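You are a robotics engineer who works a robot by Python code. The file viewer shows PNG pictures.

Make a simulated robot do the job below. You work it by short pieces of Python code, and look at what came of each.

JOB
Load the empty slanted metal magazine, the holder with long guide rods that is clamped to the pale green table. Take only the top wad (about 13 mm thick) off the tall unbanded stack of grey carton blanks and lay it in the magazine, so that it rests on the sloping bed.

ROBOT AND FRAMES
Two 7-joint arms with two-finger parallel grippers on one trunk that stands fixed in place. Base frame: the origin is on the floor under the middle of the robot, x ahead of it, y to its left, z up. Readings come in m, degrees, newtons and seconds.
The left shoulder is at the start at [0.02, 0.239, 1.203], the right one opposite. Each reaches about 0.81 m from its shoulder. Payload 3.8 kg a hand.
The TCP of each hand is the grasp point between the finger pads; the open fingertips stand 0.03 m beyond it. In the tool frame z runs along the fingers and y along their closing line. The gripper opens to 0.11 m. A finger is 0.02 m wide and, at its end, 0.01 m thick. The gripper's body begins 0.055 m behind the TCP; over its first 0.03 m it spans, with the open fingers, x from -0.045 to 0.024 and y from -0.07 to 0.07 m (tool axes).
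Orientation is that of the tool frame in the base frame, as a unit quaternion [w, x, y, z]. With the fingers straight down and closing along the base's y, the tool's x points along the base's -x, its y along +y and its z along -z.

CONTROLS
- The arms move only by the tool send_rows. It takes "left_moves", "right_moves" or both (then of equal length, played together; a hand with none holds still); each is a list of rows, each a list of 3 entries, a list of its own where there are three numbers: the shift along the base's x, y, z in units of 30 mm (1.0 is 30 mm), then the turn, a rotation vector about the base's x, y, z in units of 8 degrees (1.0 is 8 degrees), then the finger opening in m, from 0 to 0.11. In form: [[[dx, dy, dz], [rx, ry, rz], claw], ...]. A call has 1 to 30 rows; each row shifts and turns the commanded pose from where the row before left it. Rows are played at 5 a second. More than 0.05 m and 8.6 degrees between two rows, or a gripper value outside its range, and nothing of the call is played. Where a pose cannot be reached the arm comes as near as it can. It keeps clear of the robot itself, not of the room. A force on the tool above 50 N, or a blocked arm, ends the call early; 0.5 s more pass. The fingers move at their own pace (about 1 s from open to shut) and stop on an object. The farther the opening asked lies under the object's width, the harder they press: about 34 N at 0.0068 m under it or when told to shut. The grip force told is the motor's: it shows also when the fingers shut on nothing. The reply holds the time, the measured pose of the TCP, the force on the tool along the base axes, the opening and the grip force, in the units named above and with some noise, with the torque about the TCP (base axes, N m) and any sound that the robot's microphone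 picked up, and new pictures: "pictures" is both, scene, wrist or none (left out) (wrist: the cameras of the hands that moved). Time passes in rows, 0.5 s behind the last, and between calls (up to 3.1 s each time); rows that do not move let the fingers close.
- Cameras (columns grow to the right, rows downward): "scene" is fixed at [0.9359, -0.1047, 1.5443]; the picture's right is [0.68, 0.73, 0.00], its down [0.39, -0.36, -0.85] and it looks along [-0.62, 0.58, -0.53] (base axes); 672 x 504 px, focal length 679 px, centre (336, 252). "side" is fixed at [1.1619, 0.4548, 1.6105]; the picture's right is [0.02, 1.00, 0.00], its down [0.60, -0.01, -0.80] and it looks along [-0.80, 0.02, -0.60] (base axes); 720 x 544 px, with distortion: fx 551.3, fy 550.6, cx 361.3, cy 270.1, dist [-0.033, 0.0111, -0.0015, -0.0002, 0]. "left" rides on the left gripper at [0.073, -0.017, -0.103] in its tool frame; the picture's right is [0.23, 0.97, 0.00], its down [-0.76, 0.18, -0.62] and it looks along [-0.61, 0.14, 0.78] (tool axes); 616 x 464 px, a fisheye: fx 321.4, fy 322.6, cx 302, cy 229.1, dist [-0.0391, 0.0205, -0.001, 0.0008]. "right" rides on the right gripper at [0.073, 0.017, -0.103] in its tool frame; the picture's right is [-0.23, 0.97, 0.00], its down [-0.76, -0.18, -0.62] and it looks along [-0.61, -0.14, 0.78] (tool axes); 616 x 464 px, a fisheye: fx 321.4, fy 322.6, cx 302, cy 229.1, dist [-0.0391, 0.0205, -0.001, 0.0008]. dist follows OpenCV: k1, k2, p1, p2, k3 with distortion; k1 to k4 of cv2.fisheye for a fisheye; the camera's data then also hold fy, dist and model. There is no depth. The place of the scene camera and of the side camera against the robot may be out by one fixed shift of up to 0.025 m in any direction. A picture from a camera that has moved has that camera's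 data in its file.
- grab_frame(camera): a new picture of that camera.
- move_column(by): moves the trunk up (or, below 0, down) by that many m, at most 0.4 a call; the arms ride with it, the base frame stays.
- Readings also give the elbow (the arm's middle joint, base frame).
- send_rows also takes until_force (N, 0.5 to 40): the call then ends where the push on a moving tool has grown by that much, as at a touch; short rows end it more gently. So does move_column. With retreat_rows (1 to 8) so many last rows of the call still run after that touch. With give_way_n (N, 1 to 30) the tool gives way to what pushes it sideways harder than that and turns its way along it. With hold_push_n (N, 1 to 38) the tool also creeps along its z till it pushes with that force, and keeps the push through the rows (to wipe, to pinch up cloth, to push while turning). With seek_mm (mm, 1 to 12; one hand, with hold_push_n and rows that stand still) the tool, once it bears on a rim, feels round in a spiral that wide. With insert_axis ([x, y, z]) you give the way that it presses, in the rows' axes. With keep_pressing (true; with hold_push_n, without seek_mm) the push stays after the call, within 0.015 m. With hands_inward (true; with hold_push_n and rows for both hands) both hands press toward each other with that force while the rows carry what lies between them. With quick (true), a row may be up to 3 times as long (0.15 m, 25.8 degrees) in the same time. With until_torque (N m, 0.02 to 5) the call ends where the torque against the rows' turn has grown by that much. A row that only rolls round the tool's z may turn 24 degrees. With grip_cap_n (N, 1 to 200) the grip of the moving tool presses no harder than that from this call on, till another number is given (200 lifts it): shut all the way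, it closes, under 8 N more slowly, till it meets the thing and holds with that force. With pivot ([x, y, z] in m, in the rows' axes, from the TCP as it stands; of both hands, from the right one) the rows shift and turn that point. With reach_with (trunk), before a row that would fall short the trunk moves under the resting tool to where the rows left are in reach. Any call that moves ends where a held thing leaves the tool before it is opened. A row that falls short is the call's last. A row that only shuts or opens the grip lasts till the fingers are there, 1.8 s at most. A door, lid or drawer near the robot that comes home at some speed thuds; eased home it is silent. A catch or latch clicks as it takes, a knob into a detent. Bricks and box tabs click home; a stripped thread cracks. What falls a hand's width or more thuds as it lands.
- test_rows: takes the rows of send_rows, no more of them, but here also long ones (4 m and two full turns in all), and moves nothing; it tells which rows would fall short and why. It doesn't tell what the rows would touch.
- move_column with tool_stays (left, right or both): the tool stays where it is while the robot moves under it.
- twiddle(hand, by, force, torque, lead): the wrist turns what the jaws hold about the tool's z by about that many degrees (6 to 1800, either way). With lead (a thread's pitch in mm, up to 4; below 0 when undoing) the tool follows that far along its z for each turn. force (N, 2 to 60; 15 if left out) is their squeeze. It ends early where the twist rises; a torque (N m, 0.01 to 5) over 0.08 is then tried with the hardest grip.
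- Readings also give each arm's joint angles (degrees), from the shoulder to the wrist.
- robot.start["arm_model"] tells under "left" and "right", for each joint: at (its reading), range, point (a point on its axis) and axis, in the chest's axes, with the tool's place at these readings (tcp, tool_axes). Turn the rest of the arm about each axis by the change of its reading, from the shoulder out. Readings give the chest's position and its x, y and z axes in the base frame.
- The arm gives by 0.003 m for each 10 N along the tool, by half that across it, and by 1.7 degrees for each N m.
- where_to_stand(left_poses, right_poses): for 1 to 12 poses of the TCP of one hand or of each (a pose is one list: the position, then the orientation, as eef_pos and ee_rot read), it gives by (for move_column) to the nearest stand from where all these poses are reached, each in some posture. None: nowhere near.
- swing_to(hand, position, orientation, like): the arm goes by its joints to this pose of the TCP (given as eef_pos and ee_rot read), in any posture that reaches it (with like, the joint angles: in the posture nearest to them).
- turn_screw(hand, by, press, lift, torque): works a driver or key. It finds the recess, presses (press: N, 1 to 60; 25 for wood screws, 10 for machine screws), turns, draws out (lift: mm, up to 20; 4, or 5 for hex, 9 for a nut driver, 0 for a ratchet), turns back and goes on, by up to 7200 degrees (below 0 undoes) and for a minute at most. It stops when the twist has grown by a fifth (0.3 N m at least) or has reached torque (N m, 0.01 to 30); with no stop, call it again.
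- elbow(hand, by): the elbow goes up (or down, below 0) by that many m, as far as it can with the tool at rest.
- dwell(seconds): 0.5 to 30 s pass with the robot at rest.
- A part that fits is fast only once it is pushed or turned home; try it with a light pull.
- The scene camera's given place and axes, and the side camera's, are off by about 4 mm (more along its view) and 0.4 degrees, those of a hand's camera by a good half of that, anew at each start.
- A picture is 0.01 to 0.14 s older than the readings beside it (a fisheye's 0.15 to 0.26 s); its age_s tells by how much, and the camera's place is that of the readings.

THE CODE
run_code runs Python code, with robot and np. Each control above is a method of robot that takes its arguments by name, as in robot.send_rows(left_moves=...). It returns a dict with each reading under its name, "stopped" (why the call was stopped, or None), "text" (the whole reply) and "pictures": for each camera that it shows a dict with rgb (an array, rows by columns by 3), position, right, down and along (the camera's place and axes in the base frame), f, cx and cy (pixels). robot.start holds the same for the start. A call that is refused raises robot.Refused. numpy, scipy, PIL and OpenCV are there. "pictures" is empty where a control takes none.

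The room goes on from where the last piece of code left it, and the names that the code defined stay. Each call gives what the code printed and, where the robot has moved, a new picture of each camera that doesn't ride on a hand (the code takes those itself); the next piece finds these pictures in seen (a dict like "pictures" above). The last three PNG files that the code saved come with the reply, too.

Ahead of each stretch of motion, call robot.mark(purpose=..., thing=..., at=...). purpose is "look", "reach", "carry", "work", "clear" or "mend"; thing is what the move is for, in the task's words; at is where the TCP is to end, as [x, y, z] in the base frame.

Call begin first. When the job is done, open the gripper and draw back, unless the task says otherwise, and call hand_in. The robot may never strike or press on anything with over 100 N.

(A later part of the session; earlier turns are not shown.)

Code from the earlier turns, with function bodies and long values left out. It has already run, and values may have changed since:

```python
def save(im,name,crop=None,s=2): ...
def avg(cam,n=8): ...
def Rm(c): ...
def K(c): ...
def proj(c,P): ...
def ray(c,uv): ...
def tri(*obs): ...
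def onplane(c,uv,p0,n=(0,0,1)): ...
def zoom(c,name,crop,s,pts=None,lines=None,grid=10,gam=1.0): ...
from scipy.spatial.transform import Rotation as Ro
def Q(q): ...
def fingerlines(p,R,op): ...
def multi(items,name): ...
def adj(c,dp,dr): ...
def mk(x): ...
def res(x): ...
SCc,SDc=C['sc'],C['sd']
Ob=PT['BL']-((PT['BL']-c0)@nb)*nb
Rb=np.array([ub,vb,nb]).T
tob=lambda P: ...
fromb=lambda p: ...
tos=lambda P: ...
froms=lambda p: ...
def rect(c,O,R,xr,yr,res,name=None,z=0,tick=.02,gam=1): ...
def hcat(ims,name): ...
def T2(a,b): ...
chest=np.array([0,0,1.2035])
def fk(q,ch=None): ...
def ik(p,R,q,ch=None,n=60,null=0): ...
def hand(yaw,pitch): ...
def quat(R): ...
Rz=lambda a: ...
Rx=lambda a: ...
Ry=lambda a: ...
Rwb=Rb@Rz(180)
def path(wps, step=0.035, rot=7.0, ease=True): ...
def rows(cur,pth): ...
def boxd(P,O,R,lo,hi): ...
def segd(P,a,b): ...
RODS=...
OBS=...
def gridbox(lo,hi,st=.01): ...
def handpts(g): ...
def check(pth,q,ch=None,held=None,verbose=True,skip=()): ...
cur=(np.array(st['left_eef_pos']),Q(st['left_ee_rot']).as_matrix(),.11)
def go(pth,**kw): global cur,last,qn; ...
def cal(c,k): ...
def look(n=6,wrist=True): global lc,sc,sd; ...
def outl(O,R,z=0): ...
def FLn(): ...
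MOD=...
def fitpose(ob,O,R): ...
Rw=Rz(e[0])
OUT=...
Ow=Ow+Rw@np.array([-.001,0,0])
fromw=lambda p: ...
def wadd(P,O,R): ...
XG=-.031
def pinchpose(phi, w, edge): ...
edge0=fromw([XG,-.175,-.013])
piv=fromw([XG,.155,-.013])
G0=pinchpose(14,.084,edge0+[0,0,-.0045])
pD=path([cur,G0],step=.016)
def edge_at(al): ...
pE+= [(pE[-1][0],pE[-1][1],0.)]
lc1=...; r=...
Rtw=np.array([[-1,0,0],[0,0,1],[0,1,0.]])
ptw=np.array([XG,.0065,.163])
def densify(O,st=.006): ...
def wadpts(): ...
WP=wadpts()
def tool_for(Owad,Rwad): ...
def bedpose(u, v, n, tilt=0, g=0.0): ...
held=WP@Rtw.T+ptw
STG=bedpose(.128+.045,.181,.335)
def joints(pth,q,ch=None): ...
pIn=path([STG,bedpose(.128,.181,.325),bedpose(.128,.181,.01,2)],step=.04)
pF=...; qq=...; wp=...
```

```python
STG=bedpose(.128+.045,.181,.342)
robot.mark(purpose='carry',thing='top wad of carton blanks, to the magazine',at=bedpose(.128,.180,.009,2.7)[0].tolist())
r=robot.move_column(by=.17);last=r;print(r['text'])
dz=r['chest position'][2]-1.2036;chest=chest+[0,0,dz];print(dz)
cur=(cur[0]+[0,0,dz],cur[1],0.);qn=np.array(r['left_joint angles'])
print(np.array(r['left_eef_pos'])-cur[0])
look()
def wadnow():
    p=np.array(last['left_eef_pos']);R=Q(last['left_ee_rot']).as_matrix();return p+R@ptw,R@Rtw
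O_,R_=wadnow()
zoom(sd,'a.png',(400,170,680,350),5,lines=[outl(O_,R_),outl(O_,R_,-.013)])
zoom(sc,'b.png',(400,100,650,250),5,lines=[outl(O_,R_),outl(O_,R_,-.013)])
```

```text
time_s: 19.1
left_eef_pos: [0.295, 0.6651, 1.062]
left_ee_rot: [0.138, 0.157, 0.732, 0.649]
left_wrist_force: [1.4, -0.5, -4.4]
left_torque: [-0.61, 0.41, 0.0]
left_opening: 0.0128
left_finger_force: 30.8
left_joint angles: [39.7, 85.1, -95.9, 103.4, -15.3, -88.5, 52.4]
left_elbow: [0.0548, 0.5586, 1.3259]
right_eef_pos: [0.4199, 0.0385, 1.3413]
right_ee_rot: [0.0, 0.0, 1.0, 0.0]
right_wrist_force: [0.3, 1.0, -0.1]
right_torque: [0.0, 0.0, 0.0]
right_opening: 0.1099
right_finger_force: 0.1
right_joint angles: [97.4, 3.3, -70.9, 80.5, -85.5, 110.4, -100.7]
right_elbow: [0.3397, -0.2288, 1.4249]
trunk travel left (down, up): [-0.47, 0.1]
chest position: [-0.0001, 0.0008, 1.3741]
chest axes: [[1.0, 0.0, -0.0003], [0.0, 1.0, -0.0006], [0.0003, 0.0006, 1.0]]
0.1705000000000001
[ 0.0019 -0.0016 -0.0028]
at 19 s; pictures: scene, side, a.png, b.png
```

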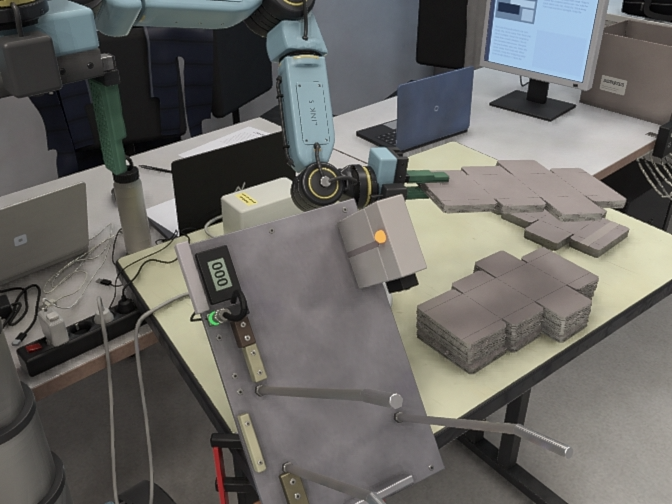

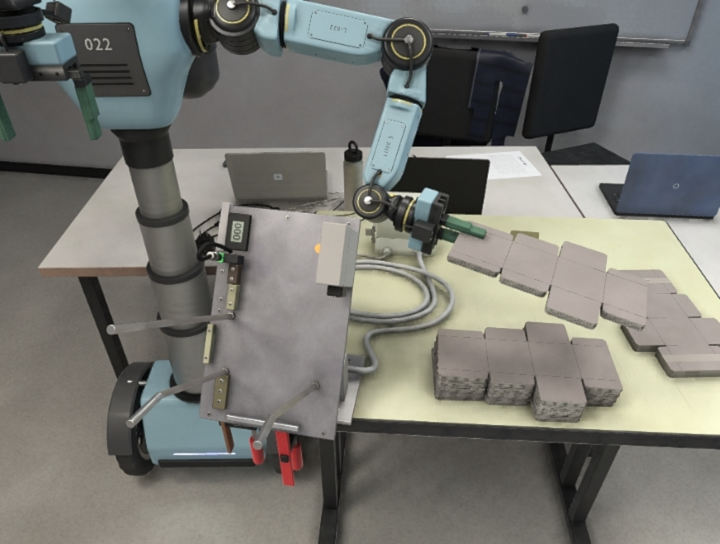

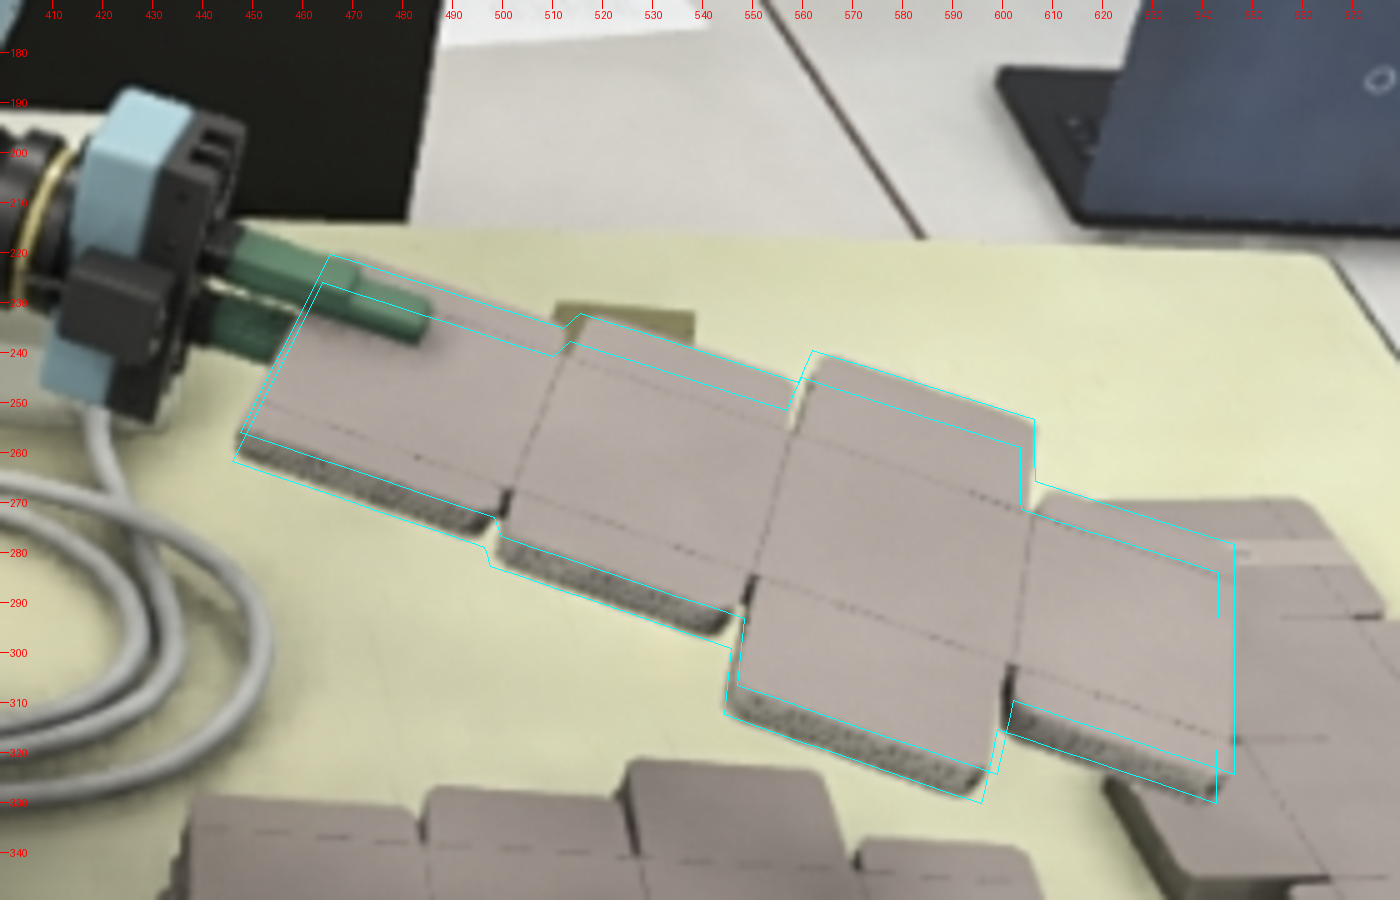

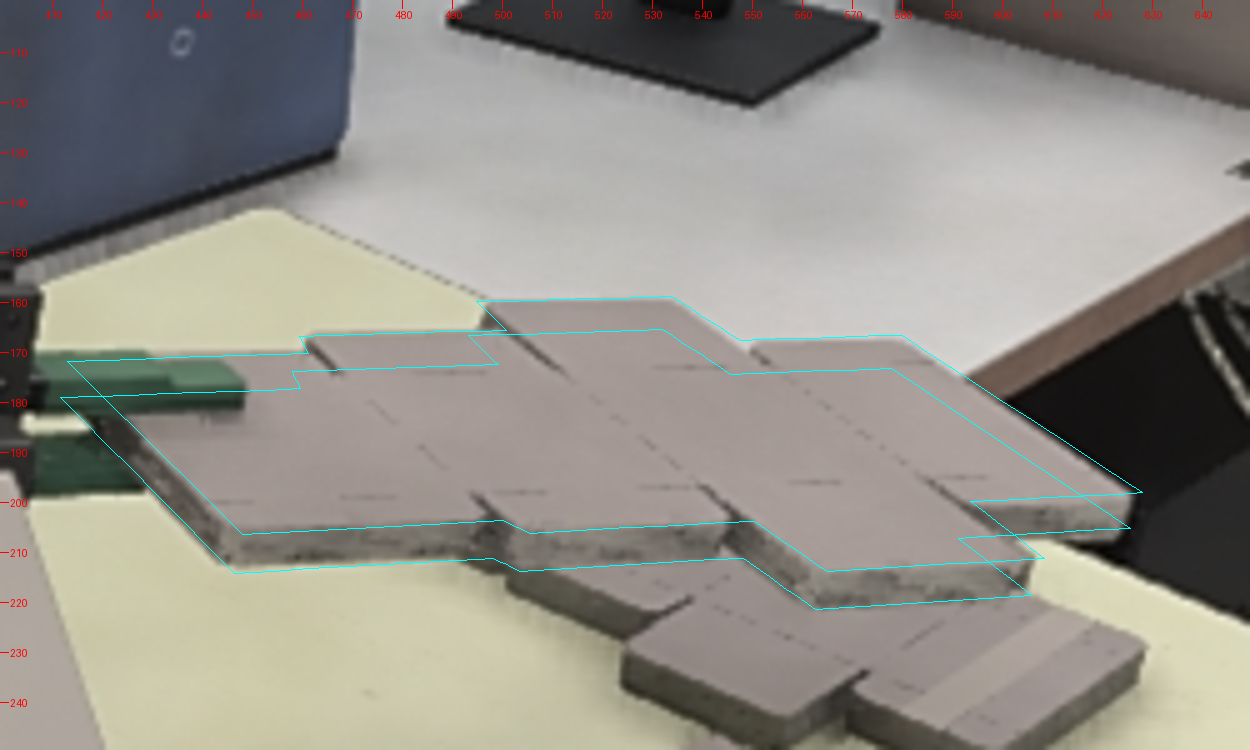

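```python
wp=[cur,(np.array([.37,.665,1.165]),hand(47,16),0.),(np.array([.525,.53,1.29]),hand(12,38),0.),STG]
pF=path(wp,step=.034,rot=5.5)
check(pF,qn,chest,held=held)
t=robot.test_rows(left_moves=rows(cur,pF))['text'];print(t)
if 'every row' in t:
    r=go(pF)
    look()
    O_,R_=wadnow()
    rl=[fromb(np.array(v)/1e3) for v in RODS.values()]
    zoom(sd,'a.png',(80,130,380,470),3.6,lines=[outl(O_,R_)]+rl)
    zoom(sc,'b.png',(320,150,672,504),3.4,lines=[outl(O_,R_)]+rl)
```

```text
n 19 q [ 75.  51. -52.  83.  68. -77. -77.] elbow [0.238 0.475 1.335]
[(('wad', 'r3'), 25, 16), (('wad', 'r1'), 27, 18), (('fore', 'bed'), 49, 0), (('wrist', 'bed'), 50, 1), (('wad', 'r2'), 59, 18), (('fore', 'box'), 72, 0), (('wrist', 'box'), 73, 0), (('body', 'bed'), 82, 1)]
every row is in reach
time_s: 23.4
left_eef_pos: [0.6121, 0.3565, 1.2989]
left_ee_rot: [0.249, 0.735, 0.595, 0.206]
left_wrist_force: [0.2, 0.5, -4.4]
left_torque: [0.19, 0.44, -0.01]
left_opening: 0.0128
left_finger_force: 30.7
left_joint angles: [76.0, 51.5, -54.5, 83.2, 68.2, -76.2, -76.5]
left_elbow: [0.2395, 0.4751, 1.3392]
left joints allow a turn about the tool's z of: [90.0, -330.0]
trunk travel left (down, up): [-0.47, 0.1]
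chest position: [0.0001, -0.0004, 1.3746]
chest axes: [[1.0, -0.0001, -0.0003], [0.0001, 1.0, -0.0002], [0.0003, 0.0002, 1.0]]
stopped None err mm [ 0.8 -1.8 -1.4] deg [ 0.38 -0.02  0.3 ]
at 23 s; pictures: scene, side, a.png, b.png
```

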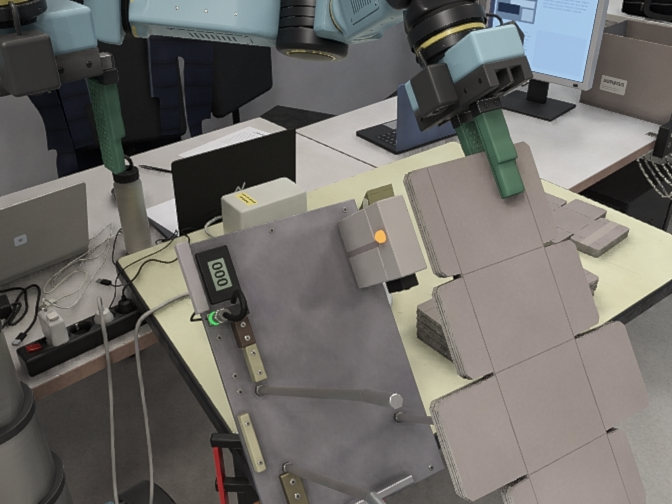

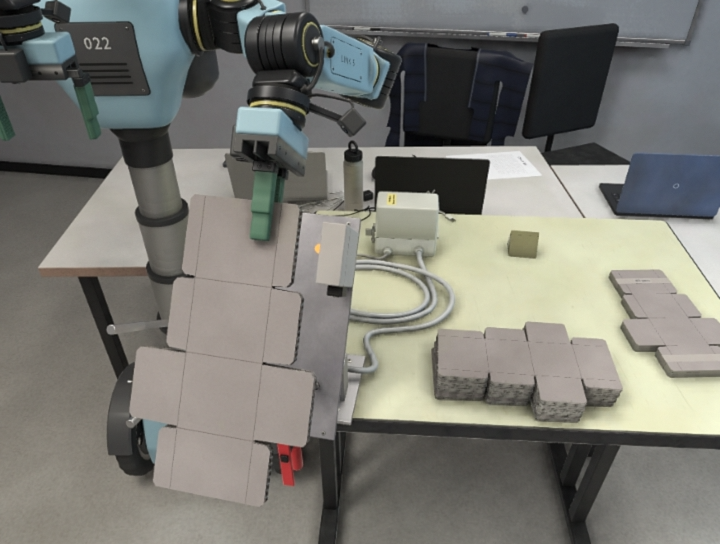

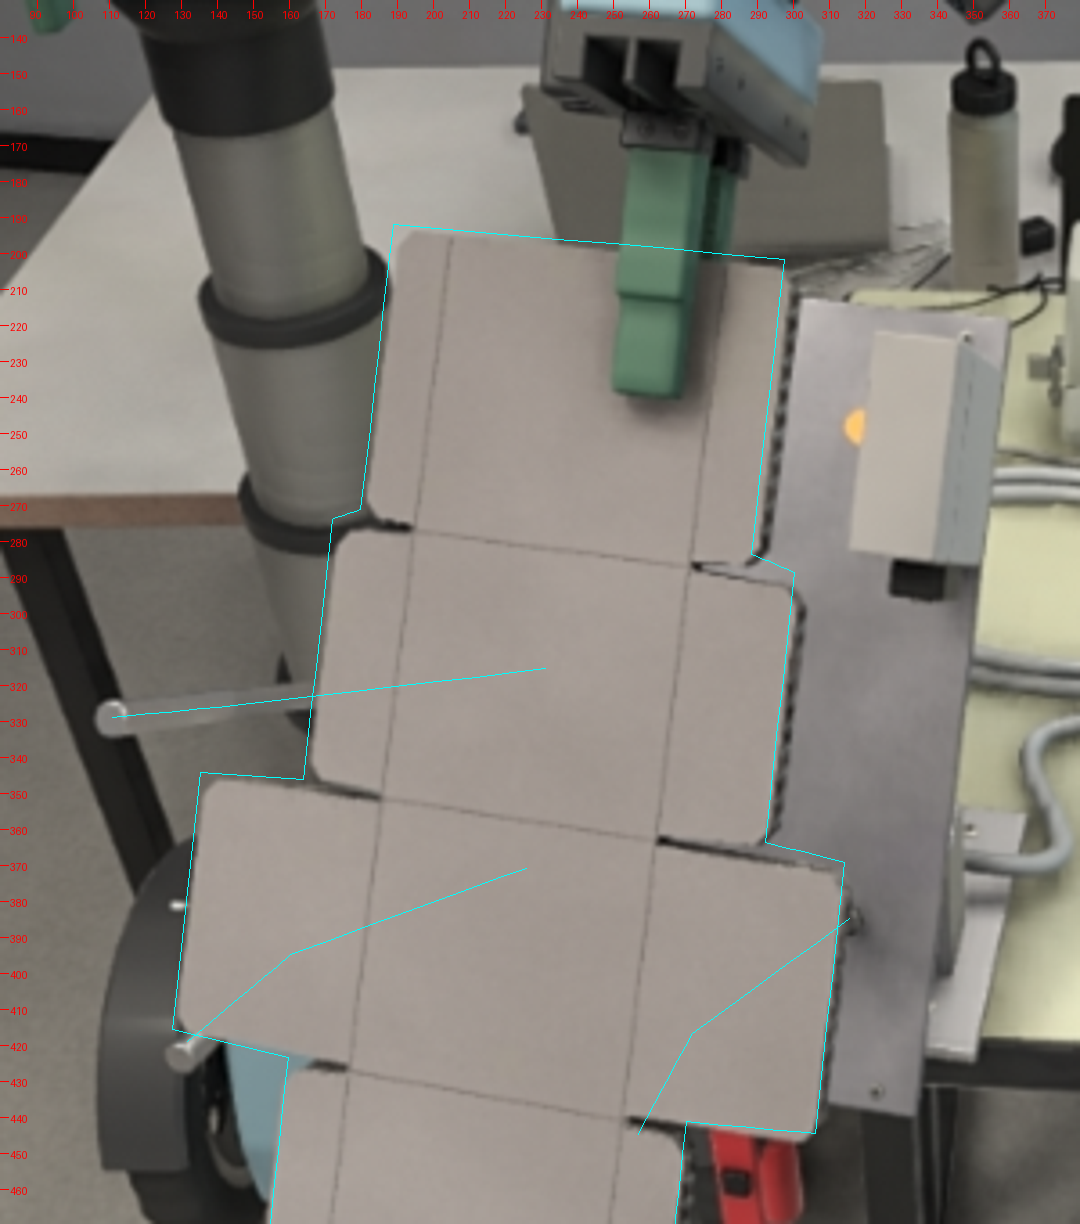

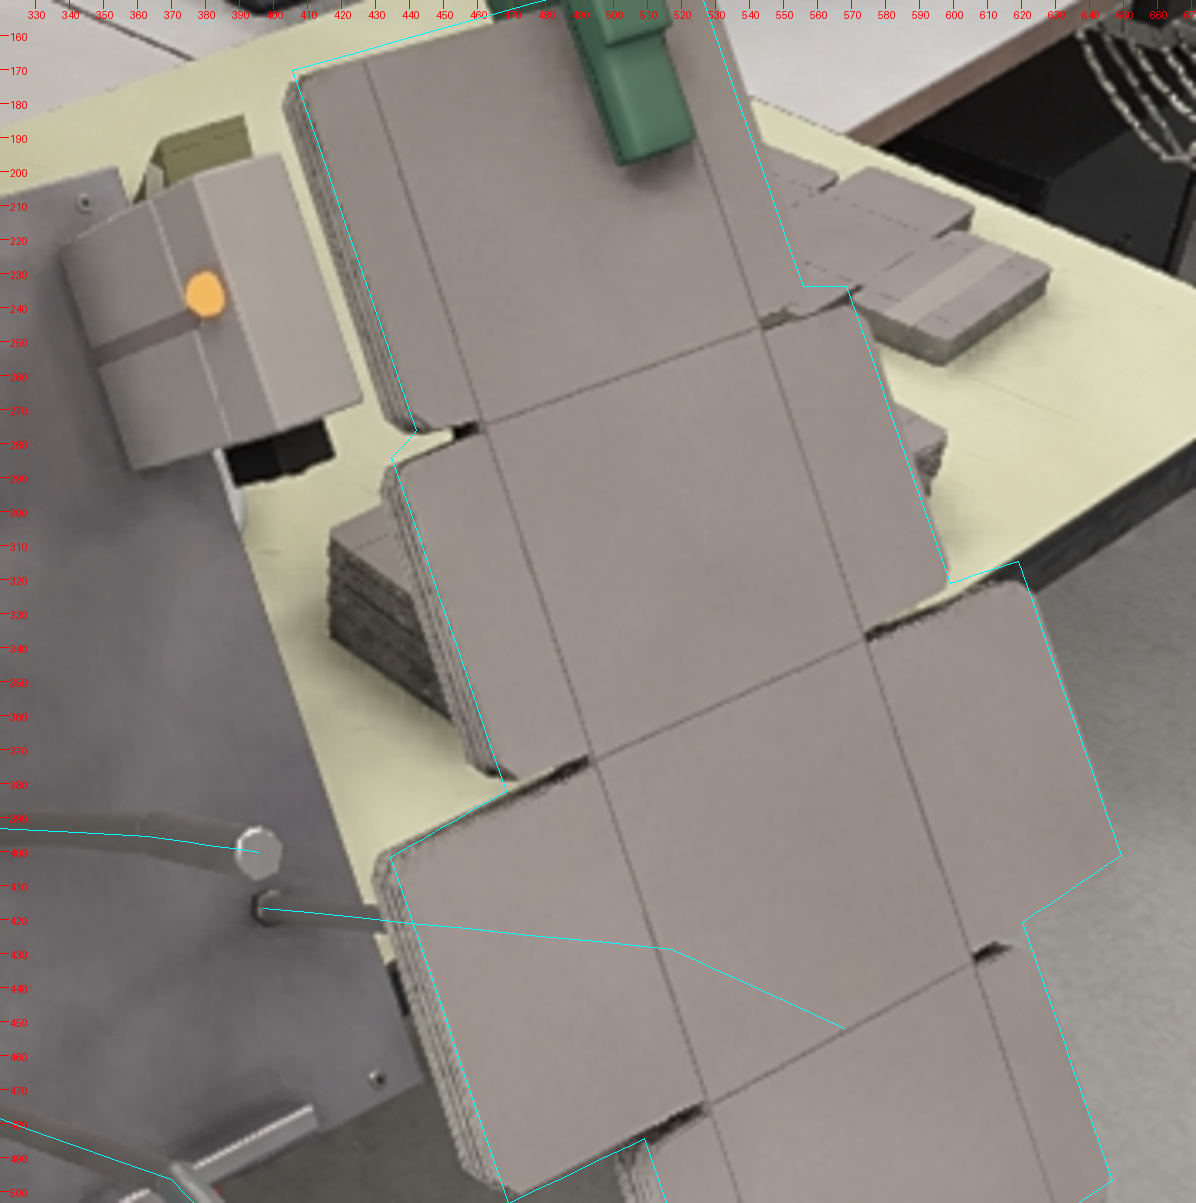

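```python
osd=dict(B1=(194.8,276.4),A1=(271.7,286.7),B2=(185.9,351.4),A2=(261.7,362.6),B3=(176.7,426.7),A3=(252.8,440.3))
osc=dict(B1=(461.6,274.8),A1=(543,245.4),B2=(493.9,373.3),A2=(573.9,337.1),B3=(527.4,474.2),A3=(605.7,431.9))
for k in osd:
    P,e=tri((sc,osc[k]),(sd,osd[k]));print(k,(tob(P)*1000).round(1),e)
for k in MOD: MOD[k]=(np.sign(MOD[k][0])*.0443,MOD[k][1],0)
Om,Rmw=fitpose([(sc,k,v) for k,v in osc.items()]+[(sd,k,v) for k,v in osd.items()],O_,R_)
print('wad top origin in bed',tob(Om)*1000,'rot vs aligned (bed axes)',np.degrees(Rb.T@Ro.from_matrix(Rmw@Rwb.T).as_rotvec()))
print('from readings',tob(O_)*1000,np.degrees(Rb.T@Ro.from_matrix(R_@Rwb.T).as_rotvec()))
hcat([rect(c,Om,Rmw@Rz(180),(-.12,.12),(-.17,.19),.00035,tick=.01) for c in (sc,sd)],'a.png')
zoom(SCc,'b.png',(240,370,420,504),7,lines=rl)
zoom(SDc,'c.png',(100,300,330,460),6,lines=rl)
```

```text
B1 [128.6 261.2 354.6] [array([-0.1, -0.3]), array([-0. ,  0.2])]
A1 [218.9 260.7 355.1] [array([-0., -0.]), array([-0.,  0.])]
B2 [128.3 176.9 353.7] [array([0.1, 0.2]), array([ 0. , -0.1])]
A2 [218.  177.1 355.5] [array([0. , 0.1]), array([ 0., -0.])]
B3 [127.9  91.6 353.6] [array([0.1, 0.3]), array([ 0.1, -0.2])]
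A3 [218.   91.2 354.8] [array([0. , 0.1]), array([ 0. , -0.1])]
res [ 0.1 -0.6 -0.4 -0.3  0.6 -0.1 -0.2  0.7  0.6  0.  -0.3  0.5  0.7  0.2 -1.2 -0.5  0.6 -0.1 -0.4  0.3  1.  -0.1 -0.7 -0.1]
wad top origin in bed [173.2462 176.7552 354.5453] rot vs aligned (bed axes) [ 0.335  -1.1994 -0.1762]
from readings [172.7752 178.9294 354.8731] [0.0583 0.0085 0.4791]
at 23 s; pictures: a.png, b.png, c.png
```

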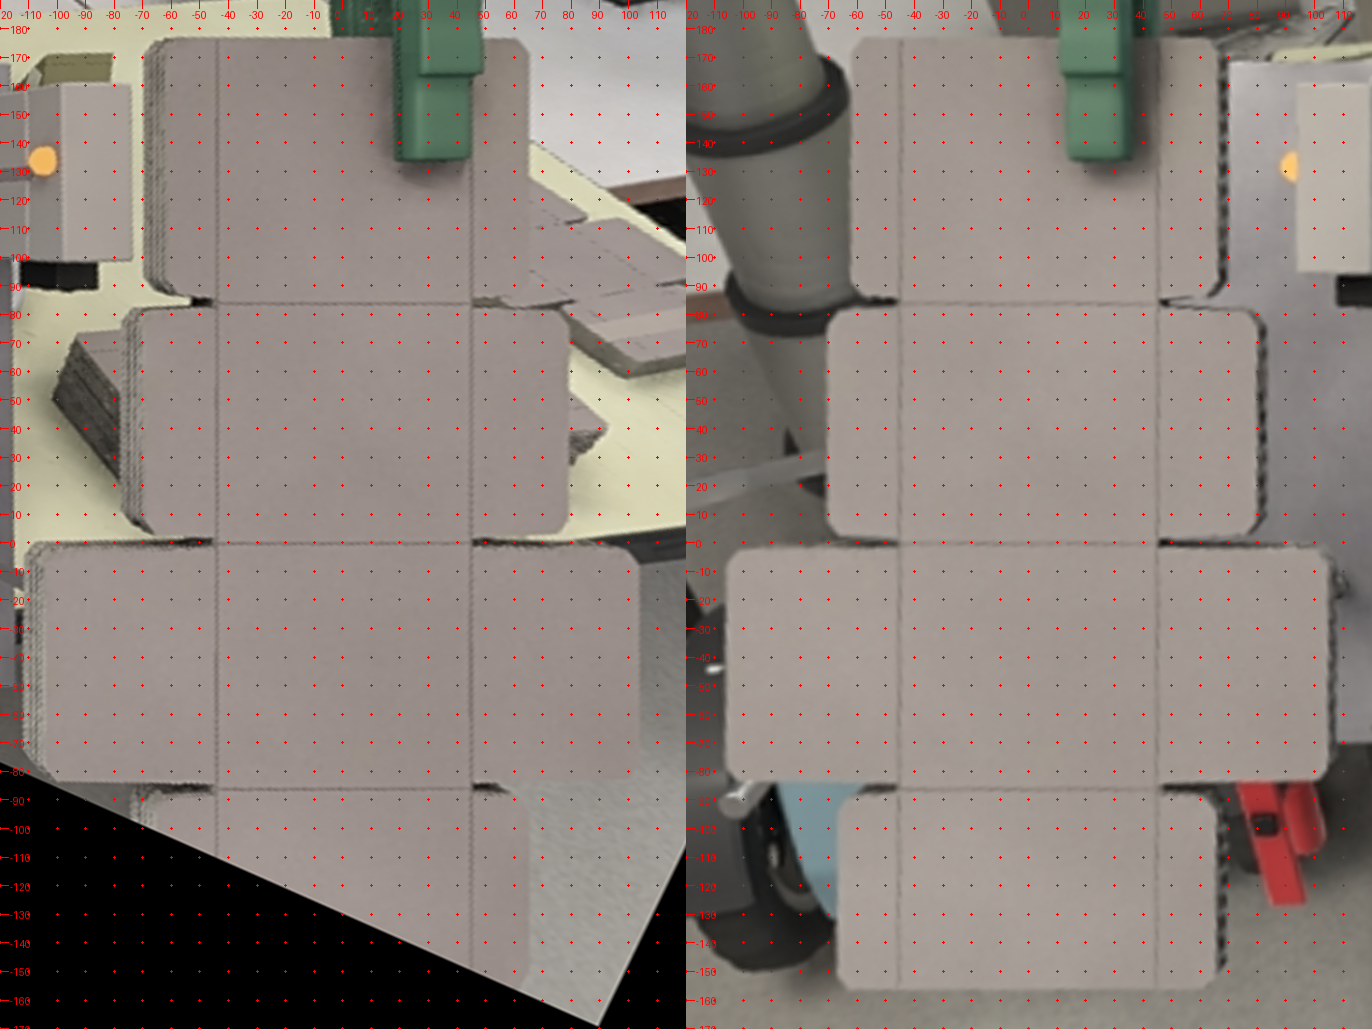

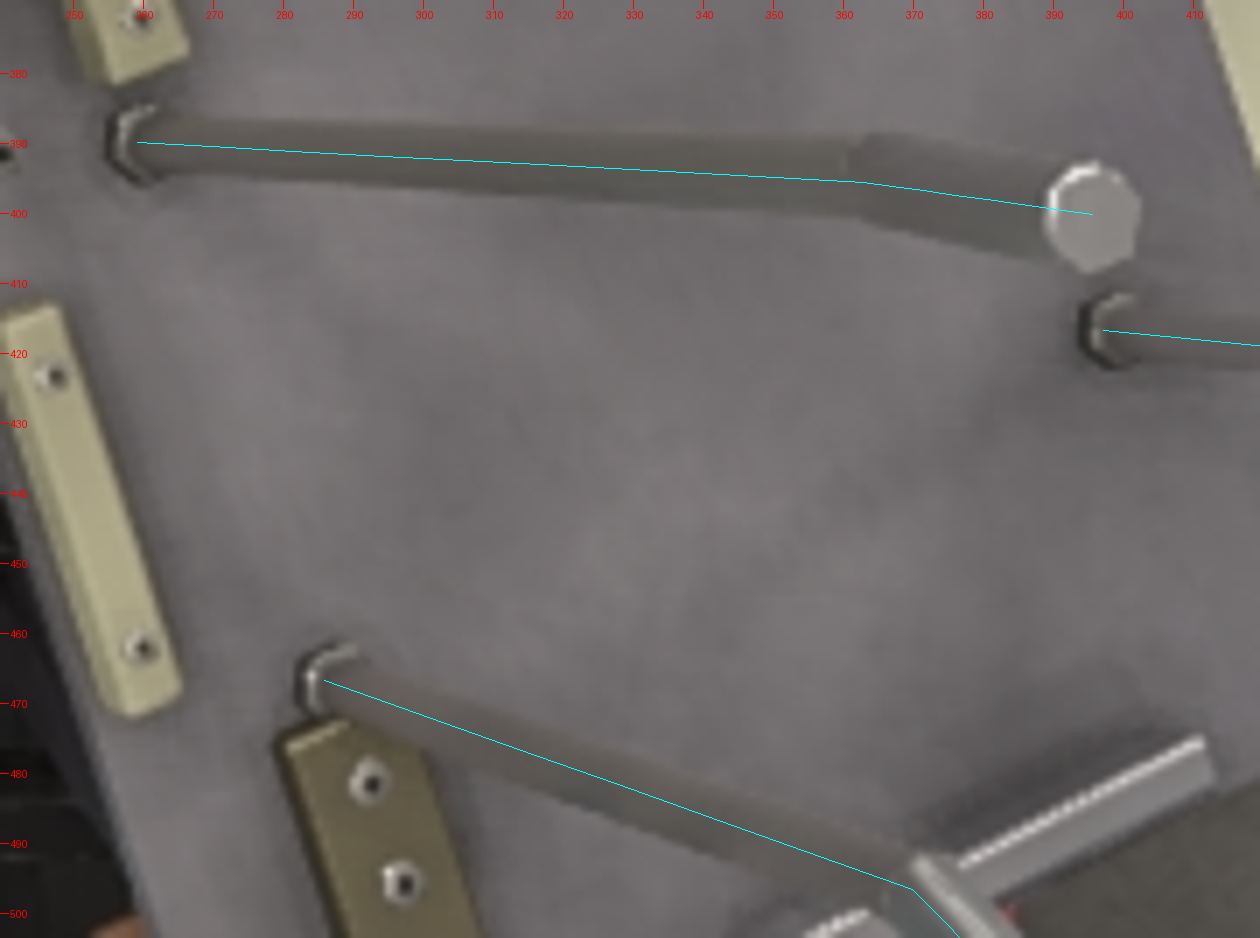

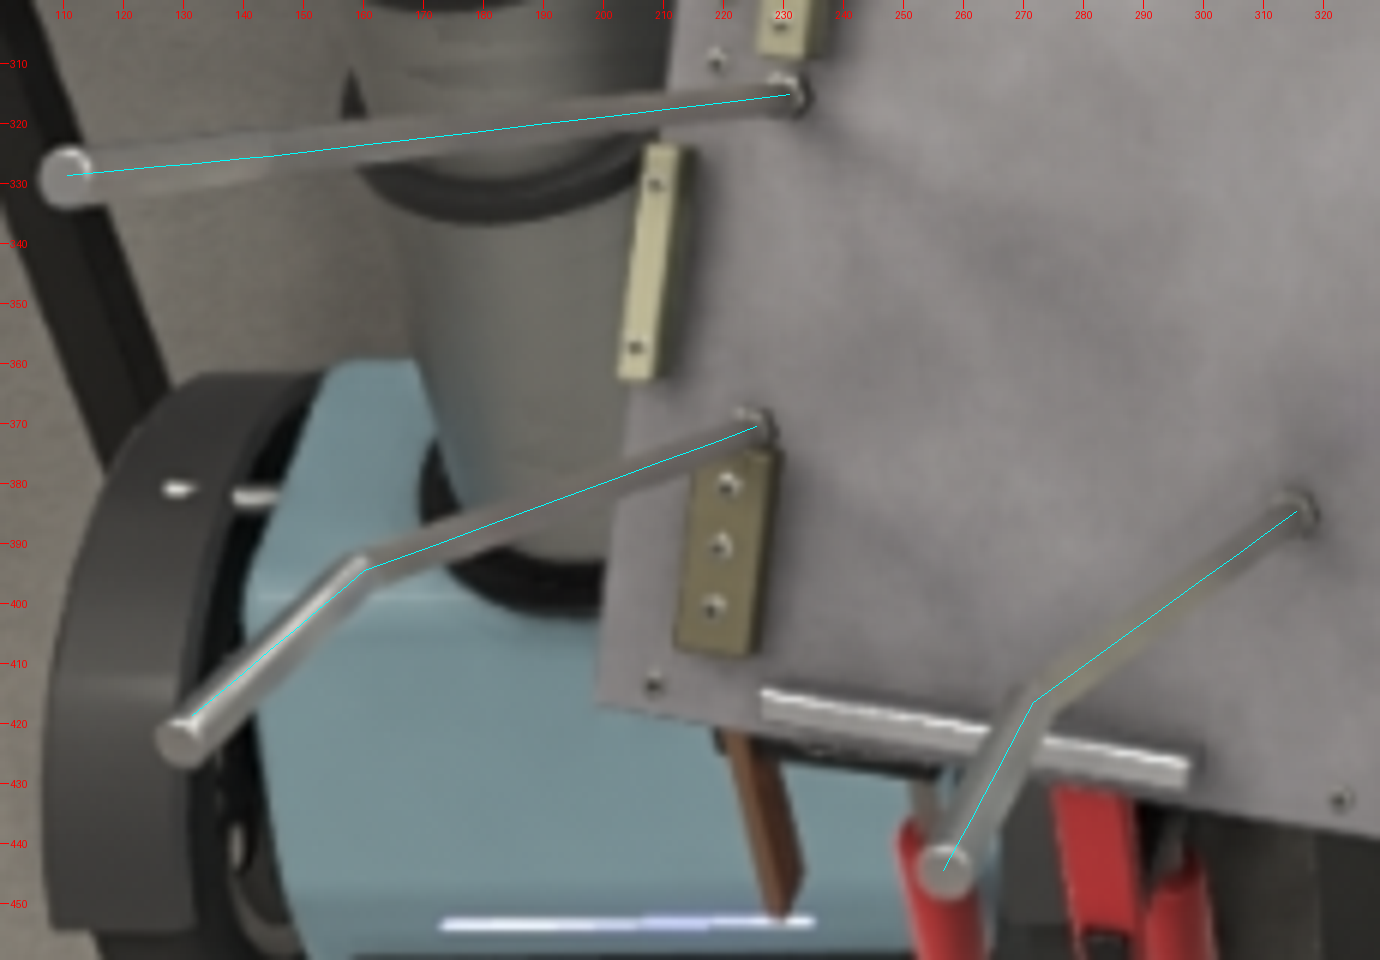

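```python
OUT=np.array([(-65,156),(67,156),(67,87),(106,83.5),(106,1.5),(71,-1),(71,-82),(62,-86),(62,-176.5),(-65.5,-176.5),(-65.5,-86),(-79,-82),(-79,-1),(-104,1.5),(-104,83.5),(-65,87),(-65,156)])/1000.
WP=wadpts()
Rmw=Rb@Ro.from_rotvec(np.radians([.3,-.75,-.17])).as_matrix()@Rb.T@Rwb;Om=fromb([.1732,.1769,.3546])
Rtw=cur[1].T@Rmw;ptw=cur[1].T@(Om-cur[0]);held=WP@Rtw.T+ptw;print(ptw)
RODS.update({'r1':[(39,189,0),(39.6,190.8,291),(35,189.8,356)],'r2':[(41.2,89.8,0),(41,91.4,231),(37,71,291)],'r3':[(206.3,89,0),(205.6,91.3,249),(209,72,309)]})
print('connector',[ (tob(T2(a,b)[0])*1000).round() for a,b in [((417.5,283.5),(340,295)),((402,288.5),(326.5,294))]],'lamp',(tob(T2((379.5,235.5),(318.5,247.5))[0])*1000).round())
OBS['box']=lambda P:np.minimum(boxd(P,Ob,Rb,(.211,.266,0),(.25,.362,.119)),np.minimum(boxd(P,Ob,Rb,(.203,.31,.08),(.22,.335,.11)),boxd(P,Ob,Rb,(.218,.248,.05),(.25,.27,.11))))
pG=path([cur,bedpose(.136,.179,.326),bedpose(.1275,.182,.282),bedpose(.1275,.1835,.24,.3),bedpose(.1275,.183,.15,1.2)],step=.018)
check(pG,qn,chest,held=held)
r=go(pG)
look()
def wadcmd(): return cur[0]+cur[1]@ptw,cur[1]@Rtw
O_,R_=wadcmd()
zoom(sd,'a.png',(100,150,380,470),3.8,lines=[outl(O_,R_)])
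zoom(sc,'b.png',(220,130,600,504),3.2,lines=[outl(O_,R_)])
```

```text
[-0.0308  0.0061  0.1671]
connector [array([247., 251.,  90.]), array([225., 251.,  88.])] lamp [208. 321. 107.]
n 14 q [ 54.  78. -57. 123.  62. -61. -53.] elbow [0.102 0.55  1.334]
[(('wad', 'r3'), 1, 7), (('wad', 'r2'), 1, 13), (('wad', 'r1'), 1, 10), (('wad', 'sensor'), 26, 13), (('wad', 'box'), 33, 13), (('fing', 'box'), 50, 13), (('body', 'box'), 53, 13), (('cam', 'box'), 79, 13)]
time_s: 26.7
left_eef_pos: [0.4517, 0.3439, 1.1856]
left_ee_rot: [0.247, 0.734, 0.601, 0.197]
left_wrist_force: [0.1, 0.4, -3.9]
left_torque: [0.2, 0.4, -0.02]
left_opening: 0.0128
left_finger_force: 30.6
left_joint angles: [52.3, 78.0, -55.4, 123.4, 61.8, -61.0, -53.2]
left_elbow: [0.1026, 0.5485, 1.334]
left joints allow a turn about the tool's z of: [120.0, -230.0]
trunk travel left (down, up): [-0.47, 0.1]
chest position: [0.0003, -0.0004, 1.3746]
chest axes: [[1.0, 0.0, -0.0005], [0.0, 1.0, -0.0001], [0.0005, 0.0001, 1.0]]
stopped None err mm [ 0.  -1.5 -3.4] deg [-0.12  0.08 -0.04]
at 27 s; pictures: scene, side, a.png, b.png
```

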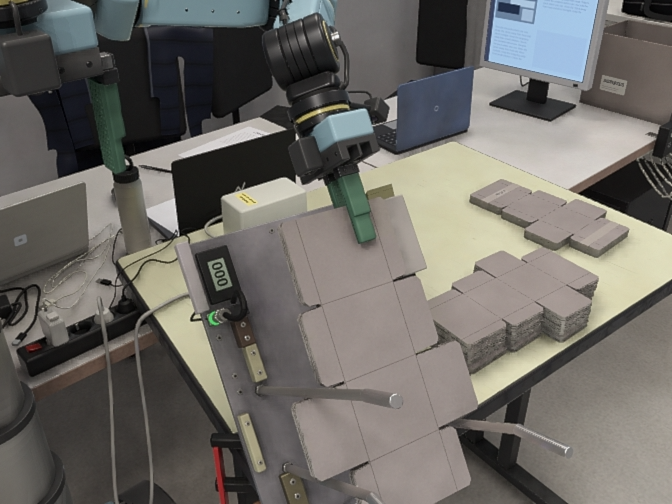

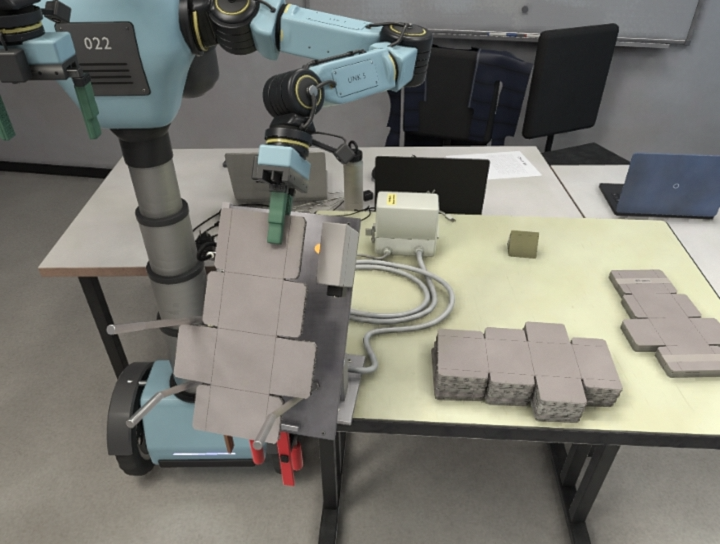

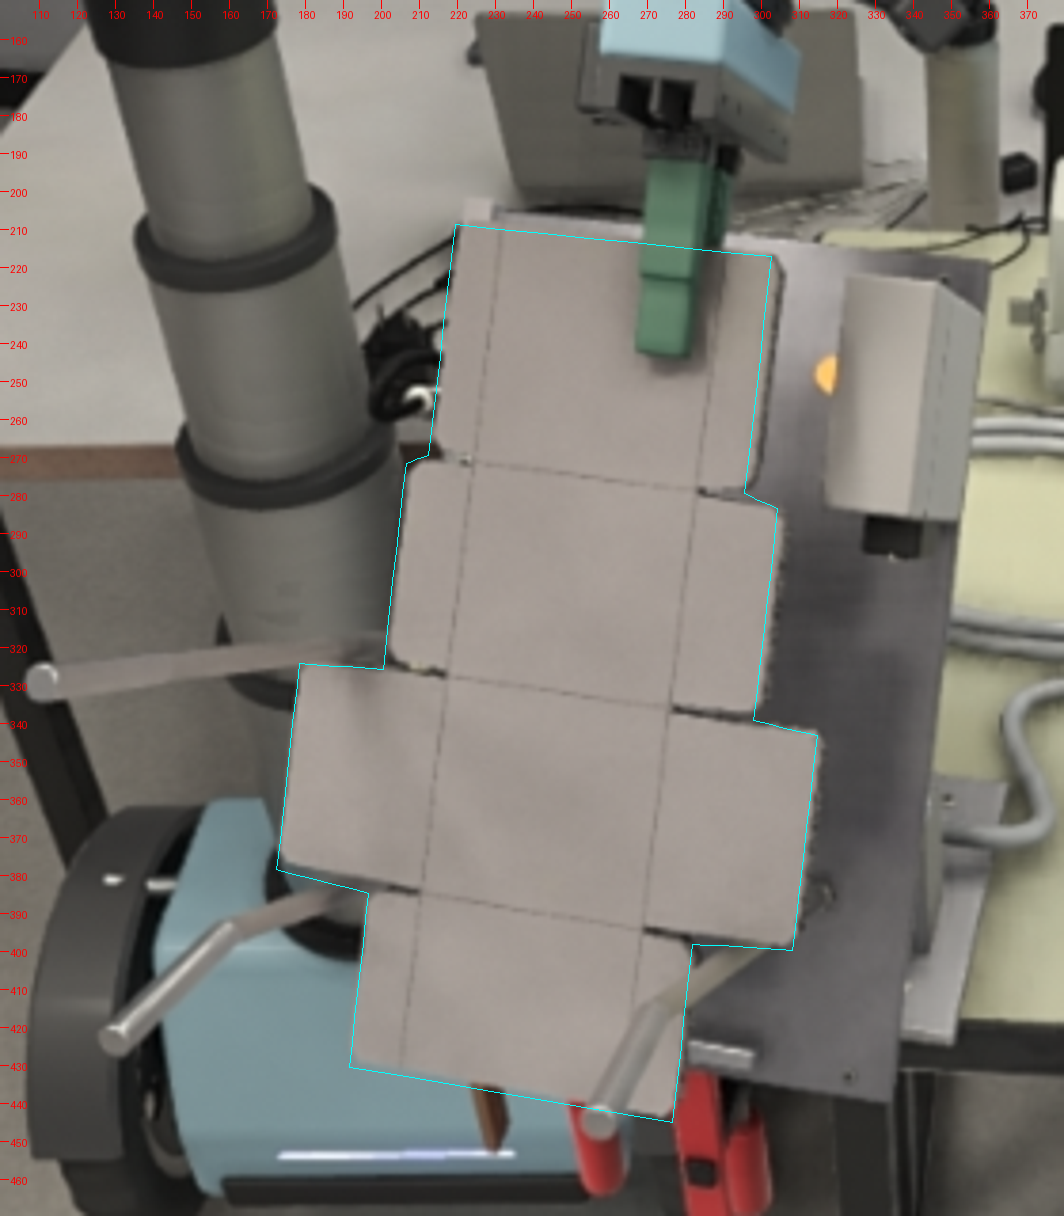

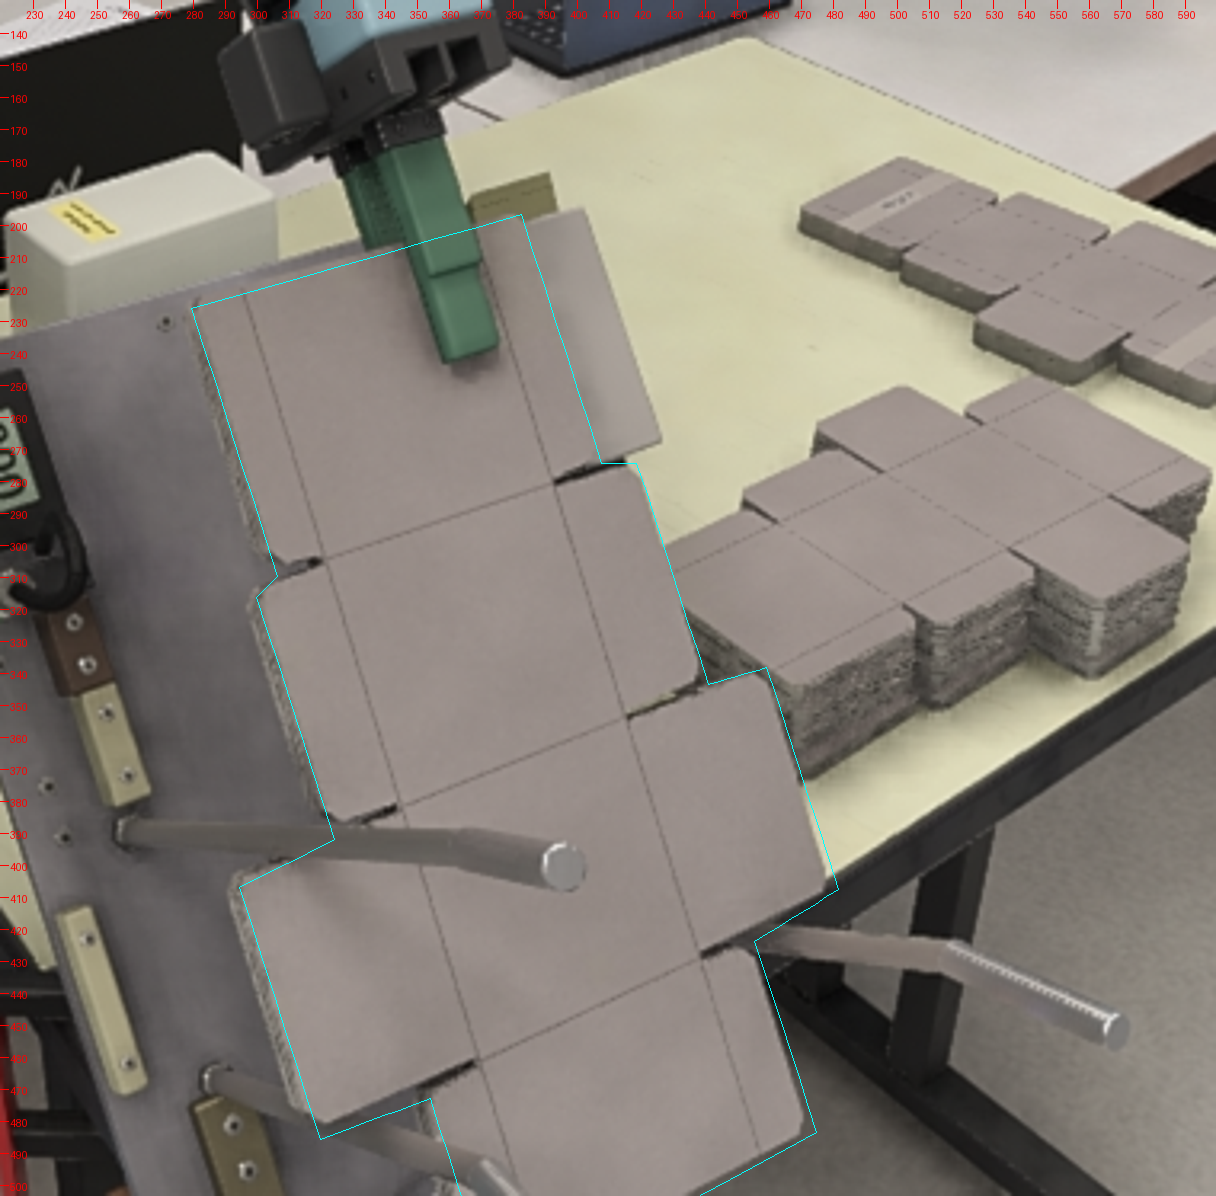

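```python
osd=dict(B1=(224,271.1),A1=(282.9,278.7),B2=(217.4,327.1),A2=(276.3,335.8),B3=(210.6,384.2),A3=(269,394))
osc=dict(B1=(320.8,304.5),A1=(392.3,280.1),B2=(344.5,381.4),A2=(415.1,353.6),B3=(368.6,461.1),A3=(438.3,428.9))
for k in MOD: MOD[k]=(np.sign(MOD[k][0])*.045,MOD[k][1],0)
for k in osd:
    P,e=tri((sc,osc[k]),(sd,osd[k]));print(k,(tob(P)*1000).round(1),e)
Om,Rmw=fitpose([(sc,k,v) for k,v in osc.items()]+[(sd,k,v) for k,v in osd.items()],O_,R_)
print('measured',tob(Om)*1000,np.degrees(Rb.T@Ro.from_matrix(Rmw@Rwb.T).as_rotvec()))
print('commanded',tob(O_)*1000,np.degrees(Rb.T@Ro.from_matrix(R_@Rwb.T).as_rotvec()))
print('tcp',tob(last['left_eef_pos'])*1000,tob(cur[0])*1000)
print('bar',[(tob(T2(a,b)[0])*1000).round() for a,b in [((411,475.3),(297.5,425.8)),((413,481),(297,430.5))]])
```

```text
B1 [ 83.2 268.5 163.4] [array([0.1, 0.2]), array([ 0. , -0.2])]
A1 [173.6 267.8 162.5] [array([0.1, 0.2]), array([ 0. , -0.2])]
B2 [ 82.4 185.  161. ] [array([0.1, 0.3]), array([ 0. , -0.2])]
A2 [173.1 183.7 159.7] [array([-0., -0.]), array([-0.,  0.])]
B3 [ 81.2  99.  158.2] [array([0. , 0.1]), array([ 0. , -0.1])]
A3 [171.8  97.7 157.7] [array([-0. , -0.1]), array([-0. ,  0.1])]
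res [-0.  -0.2  0.   0.1  0.2  0.7 -0.1  0.3  0.3 -0.1 -0.2 -0.2  0.4 -0.5 -0.  -0.3  0.2  0.1 -0.5  0.2  0.2 -0.1 -0.2 -0.2]
measured [127.5386 184.0307 160.4557] [ 1.5835  0.1471 -0.6653]
commanded [127.5    182.7277 162.9971] [ 1.2 -0.   0. ]
tcp [156.2239 347.0962 157.3107] [157.7159 350.0008 159.125 ]
bar [array([188.,  19.,  22.]), array([188.,  11.,  22.])]
at 27 s; pictures: none, as the robot has not moved
```

```python
Rtw=cur[1].T@Rmw;ptw=cur[1].T@(Om-cur[0]);held=WP@Rtw.T+ptw
OBS['bar']=lambda P:boxd(P,Ob,Rb,(.057,.011,0),(.188,.019,.022))
OBS['sensor']=lambda P:boxd(P,Ob,Rb,(0,.278,0),(.05,.315,.1))
FIN=bedpose(.1275,.1818,.0075,3.4)
pH=path([cur,bedpose(.1275,.1826,.09,2.5),bedpose(.1275,.182,.03,3.4)],step=.016)
pI=[bedpose(.1275,.1819,n,3.4) for n in (.024,.018,.013,.010)]+[FIN]
check(pH+pI,qn,chest,held=held)
r=go(pH)
if r['stopped'] is None:
    r=go(pI,until_force=5)
look()
O_,R_=wadcmd()
zoom(sd,'a.png',(170,160,380,460),4.2,lines=[outl(O_,R_)])
zoom(sc,'b.png',(170,150,480,504),3.4,lines=[outl(O_,R_)])
zoom(lc,'c.png',(100,0,500,320),3,grid=20,gam=.7)
```

```text
n 14 q [ 38.  94. -66. 136.  42. -42. -38.] elbow [0.031 0.562 1.379]
[(('wad', 'housing'), -12, 13), (('wad', 'bed'), -2, 13), (('wad', 'r1'), 0, 0), (('wad', 'r2'), 1, 6), (('wad', 'r3'), 1, 9), (('wad', 'box'), 4, 2), (('wad', 'left_bits'), 5, 12), (('wad', 'bar'), 6, 13)]
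time_s: 29.6
left_eef_pos: [0.3656, 0.3605, 1.1175]
left_ee_rot: [0.23, 0.737, 0.605, 0.194]
left_wrist_force: [-0.2, -0.1, -5.3]
left_torque: [0.2, 0.38, 0.01]
left_opening: 0.0128
left_finger_force: 30.9
left_joint angles: [39.5, 91.5, -63.0, 134.4, 46.7, -46.1, -41.3]
left_elbow: [0.0432, 0.5663, 1.3691]
left joints allow a turn about the tool's z of: [130.0, -210.0]
trunk travel left (down, up): [-0.47, 0.1]
chest position: [0.0, -0.0004, 1.3746]
chest axes: [[1.0, 0.0, -0.0002], [0.0, 1.0, -0.0002], [0.0002, 0.0002, 1.0]]
stopped None err mm [-0.6 -1.4 -0.8] deg [0.11 0.04 0.12]
time_s: 31.0
left_eef_pos: [0.3494, 0.3637, 1.1039]
left_ee_rot: [0.23, 0.737, 0.604, 0.195]
left_wrist_force: [0.1, -1.4, -5.1]
left_torque: [0.24, 0.36, 0.01]
left_opening: 0.0128
left_finger_force: 30.7
left_joint angles: [37.1, 93.7, -65.7, 135.7, 40.9, -42.7, -37.2]
left_elbow: [0.0304, 0.562, 1.3782]
left joints allow a turn about the tool's z of: [130.0, -210.0]
trunk travel left (down, up): [-0.47, 0.1]
chest position: [0.0, -0.0004, 1.3746]
chest axes: [[1.0, 0.0, -0.0002], [0.0, 1.0, -0.0002], [0.0002, 0.0002, 1.0]]
stopped None err mm [ 0.5 -1.9 -0.5] deg [ 0.2  -0.07  0.06]
at 31 s; pictures: scene, side, a.png, b.png, c.png
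```

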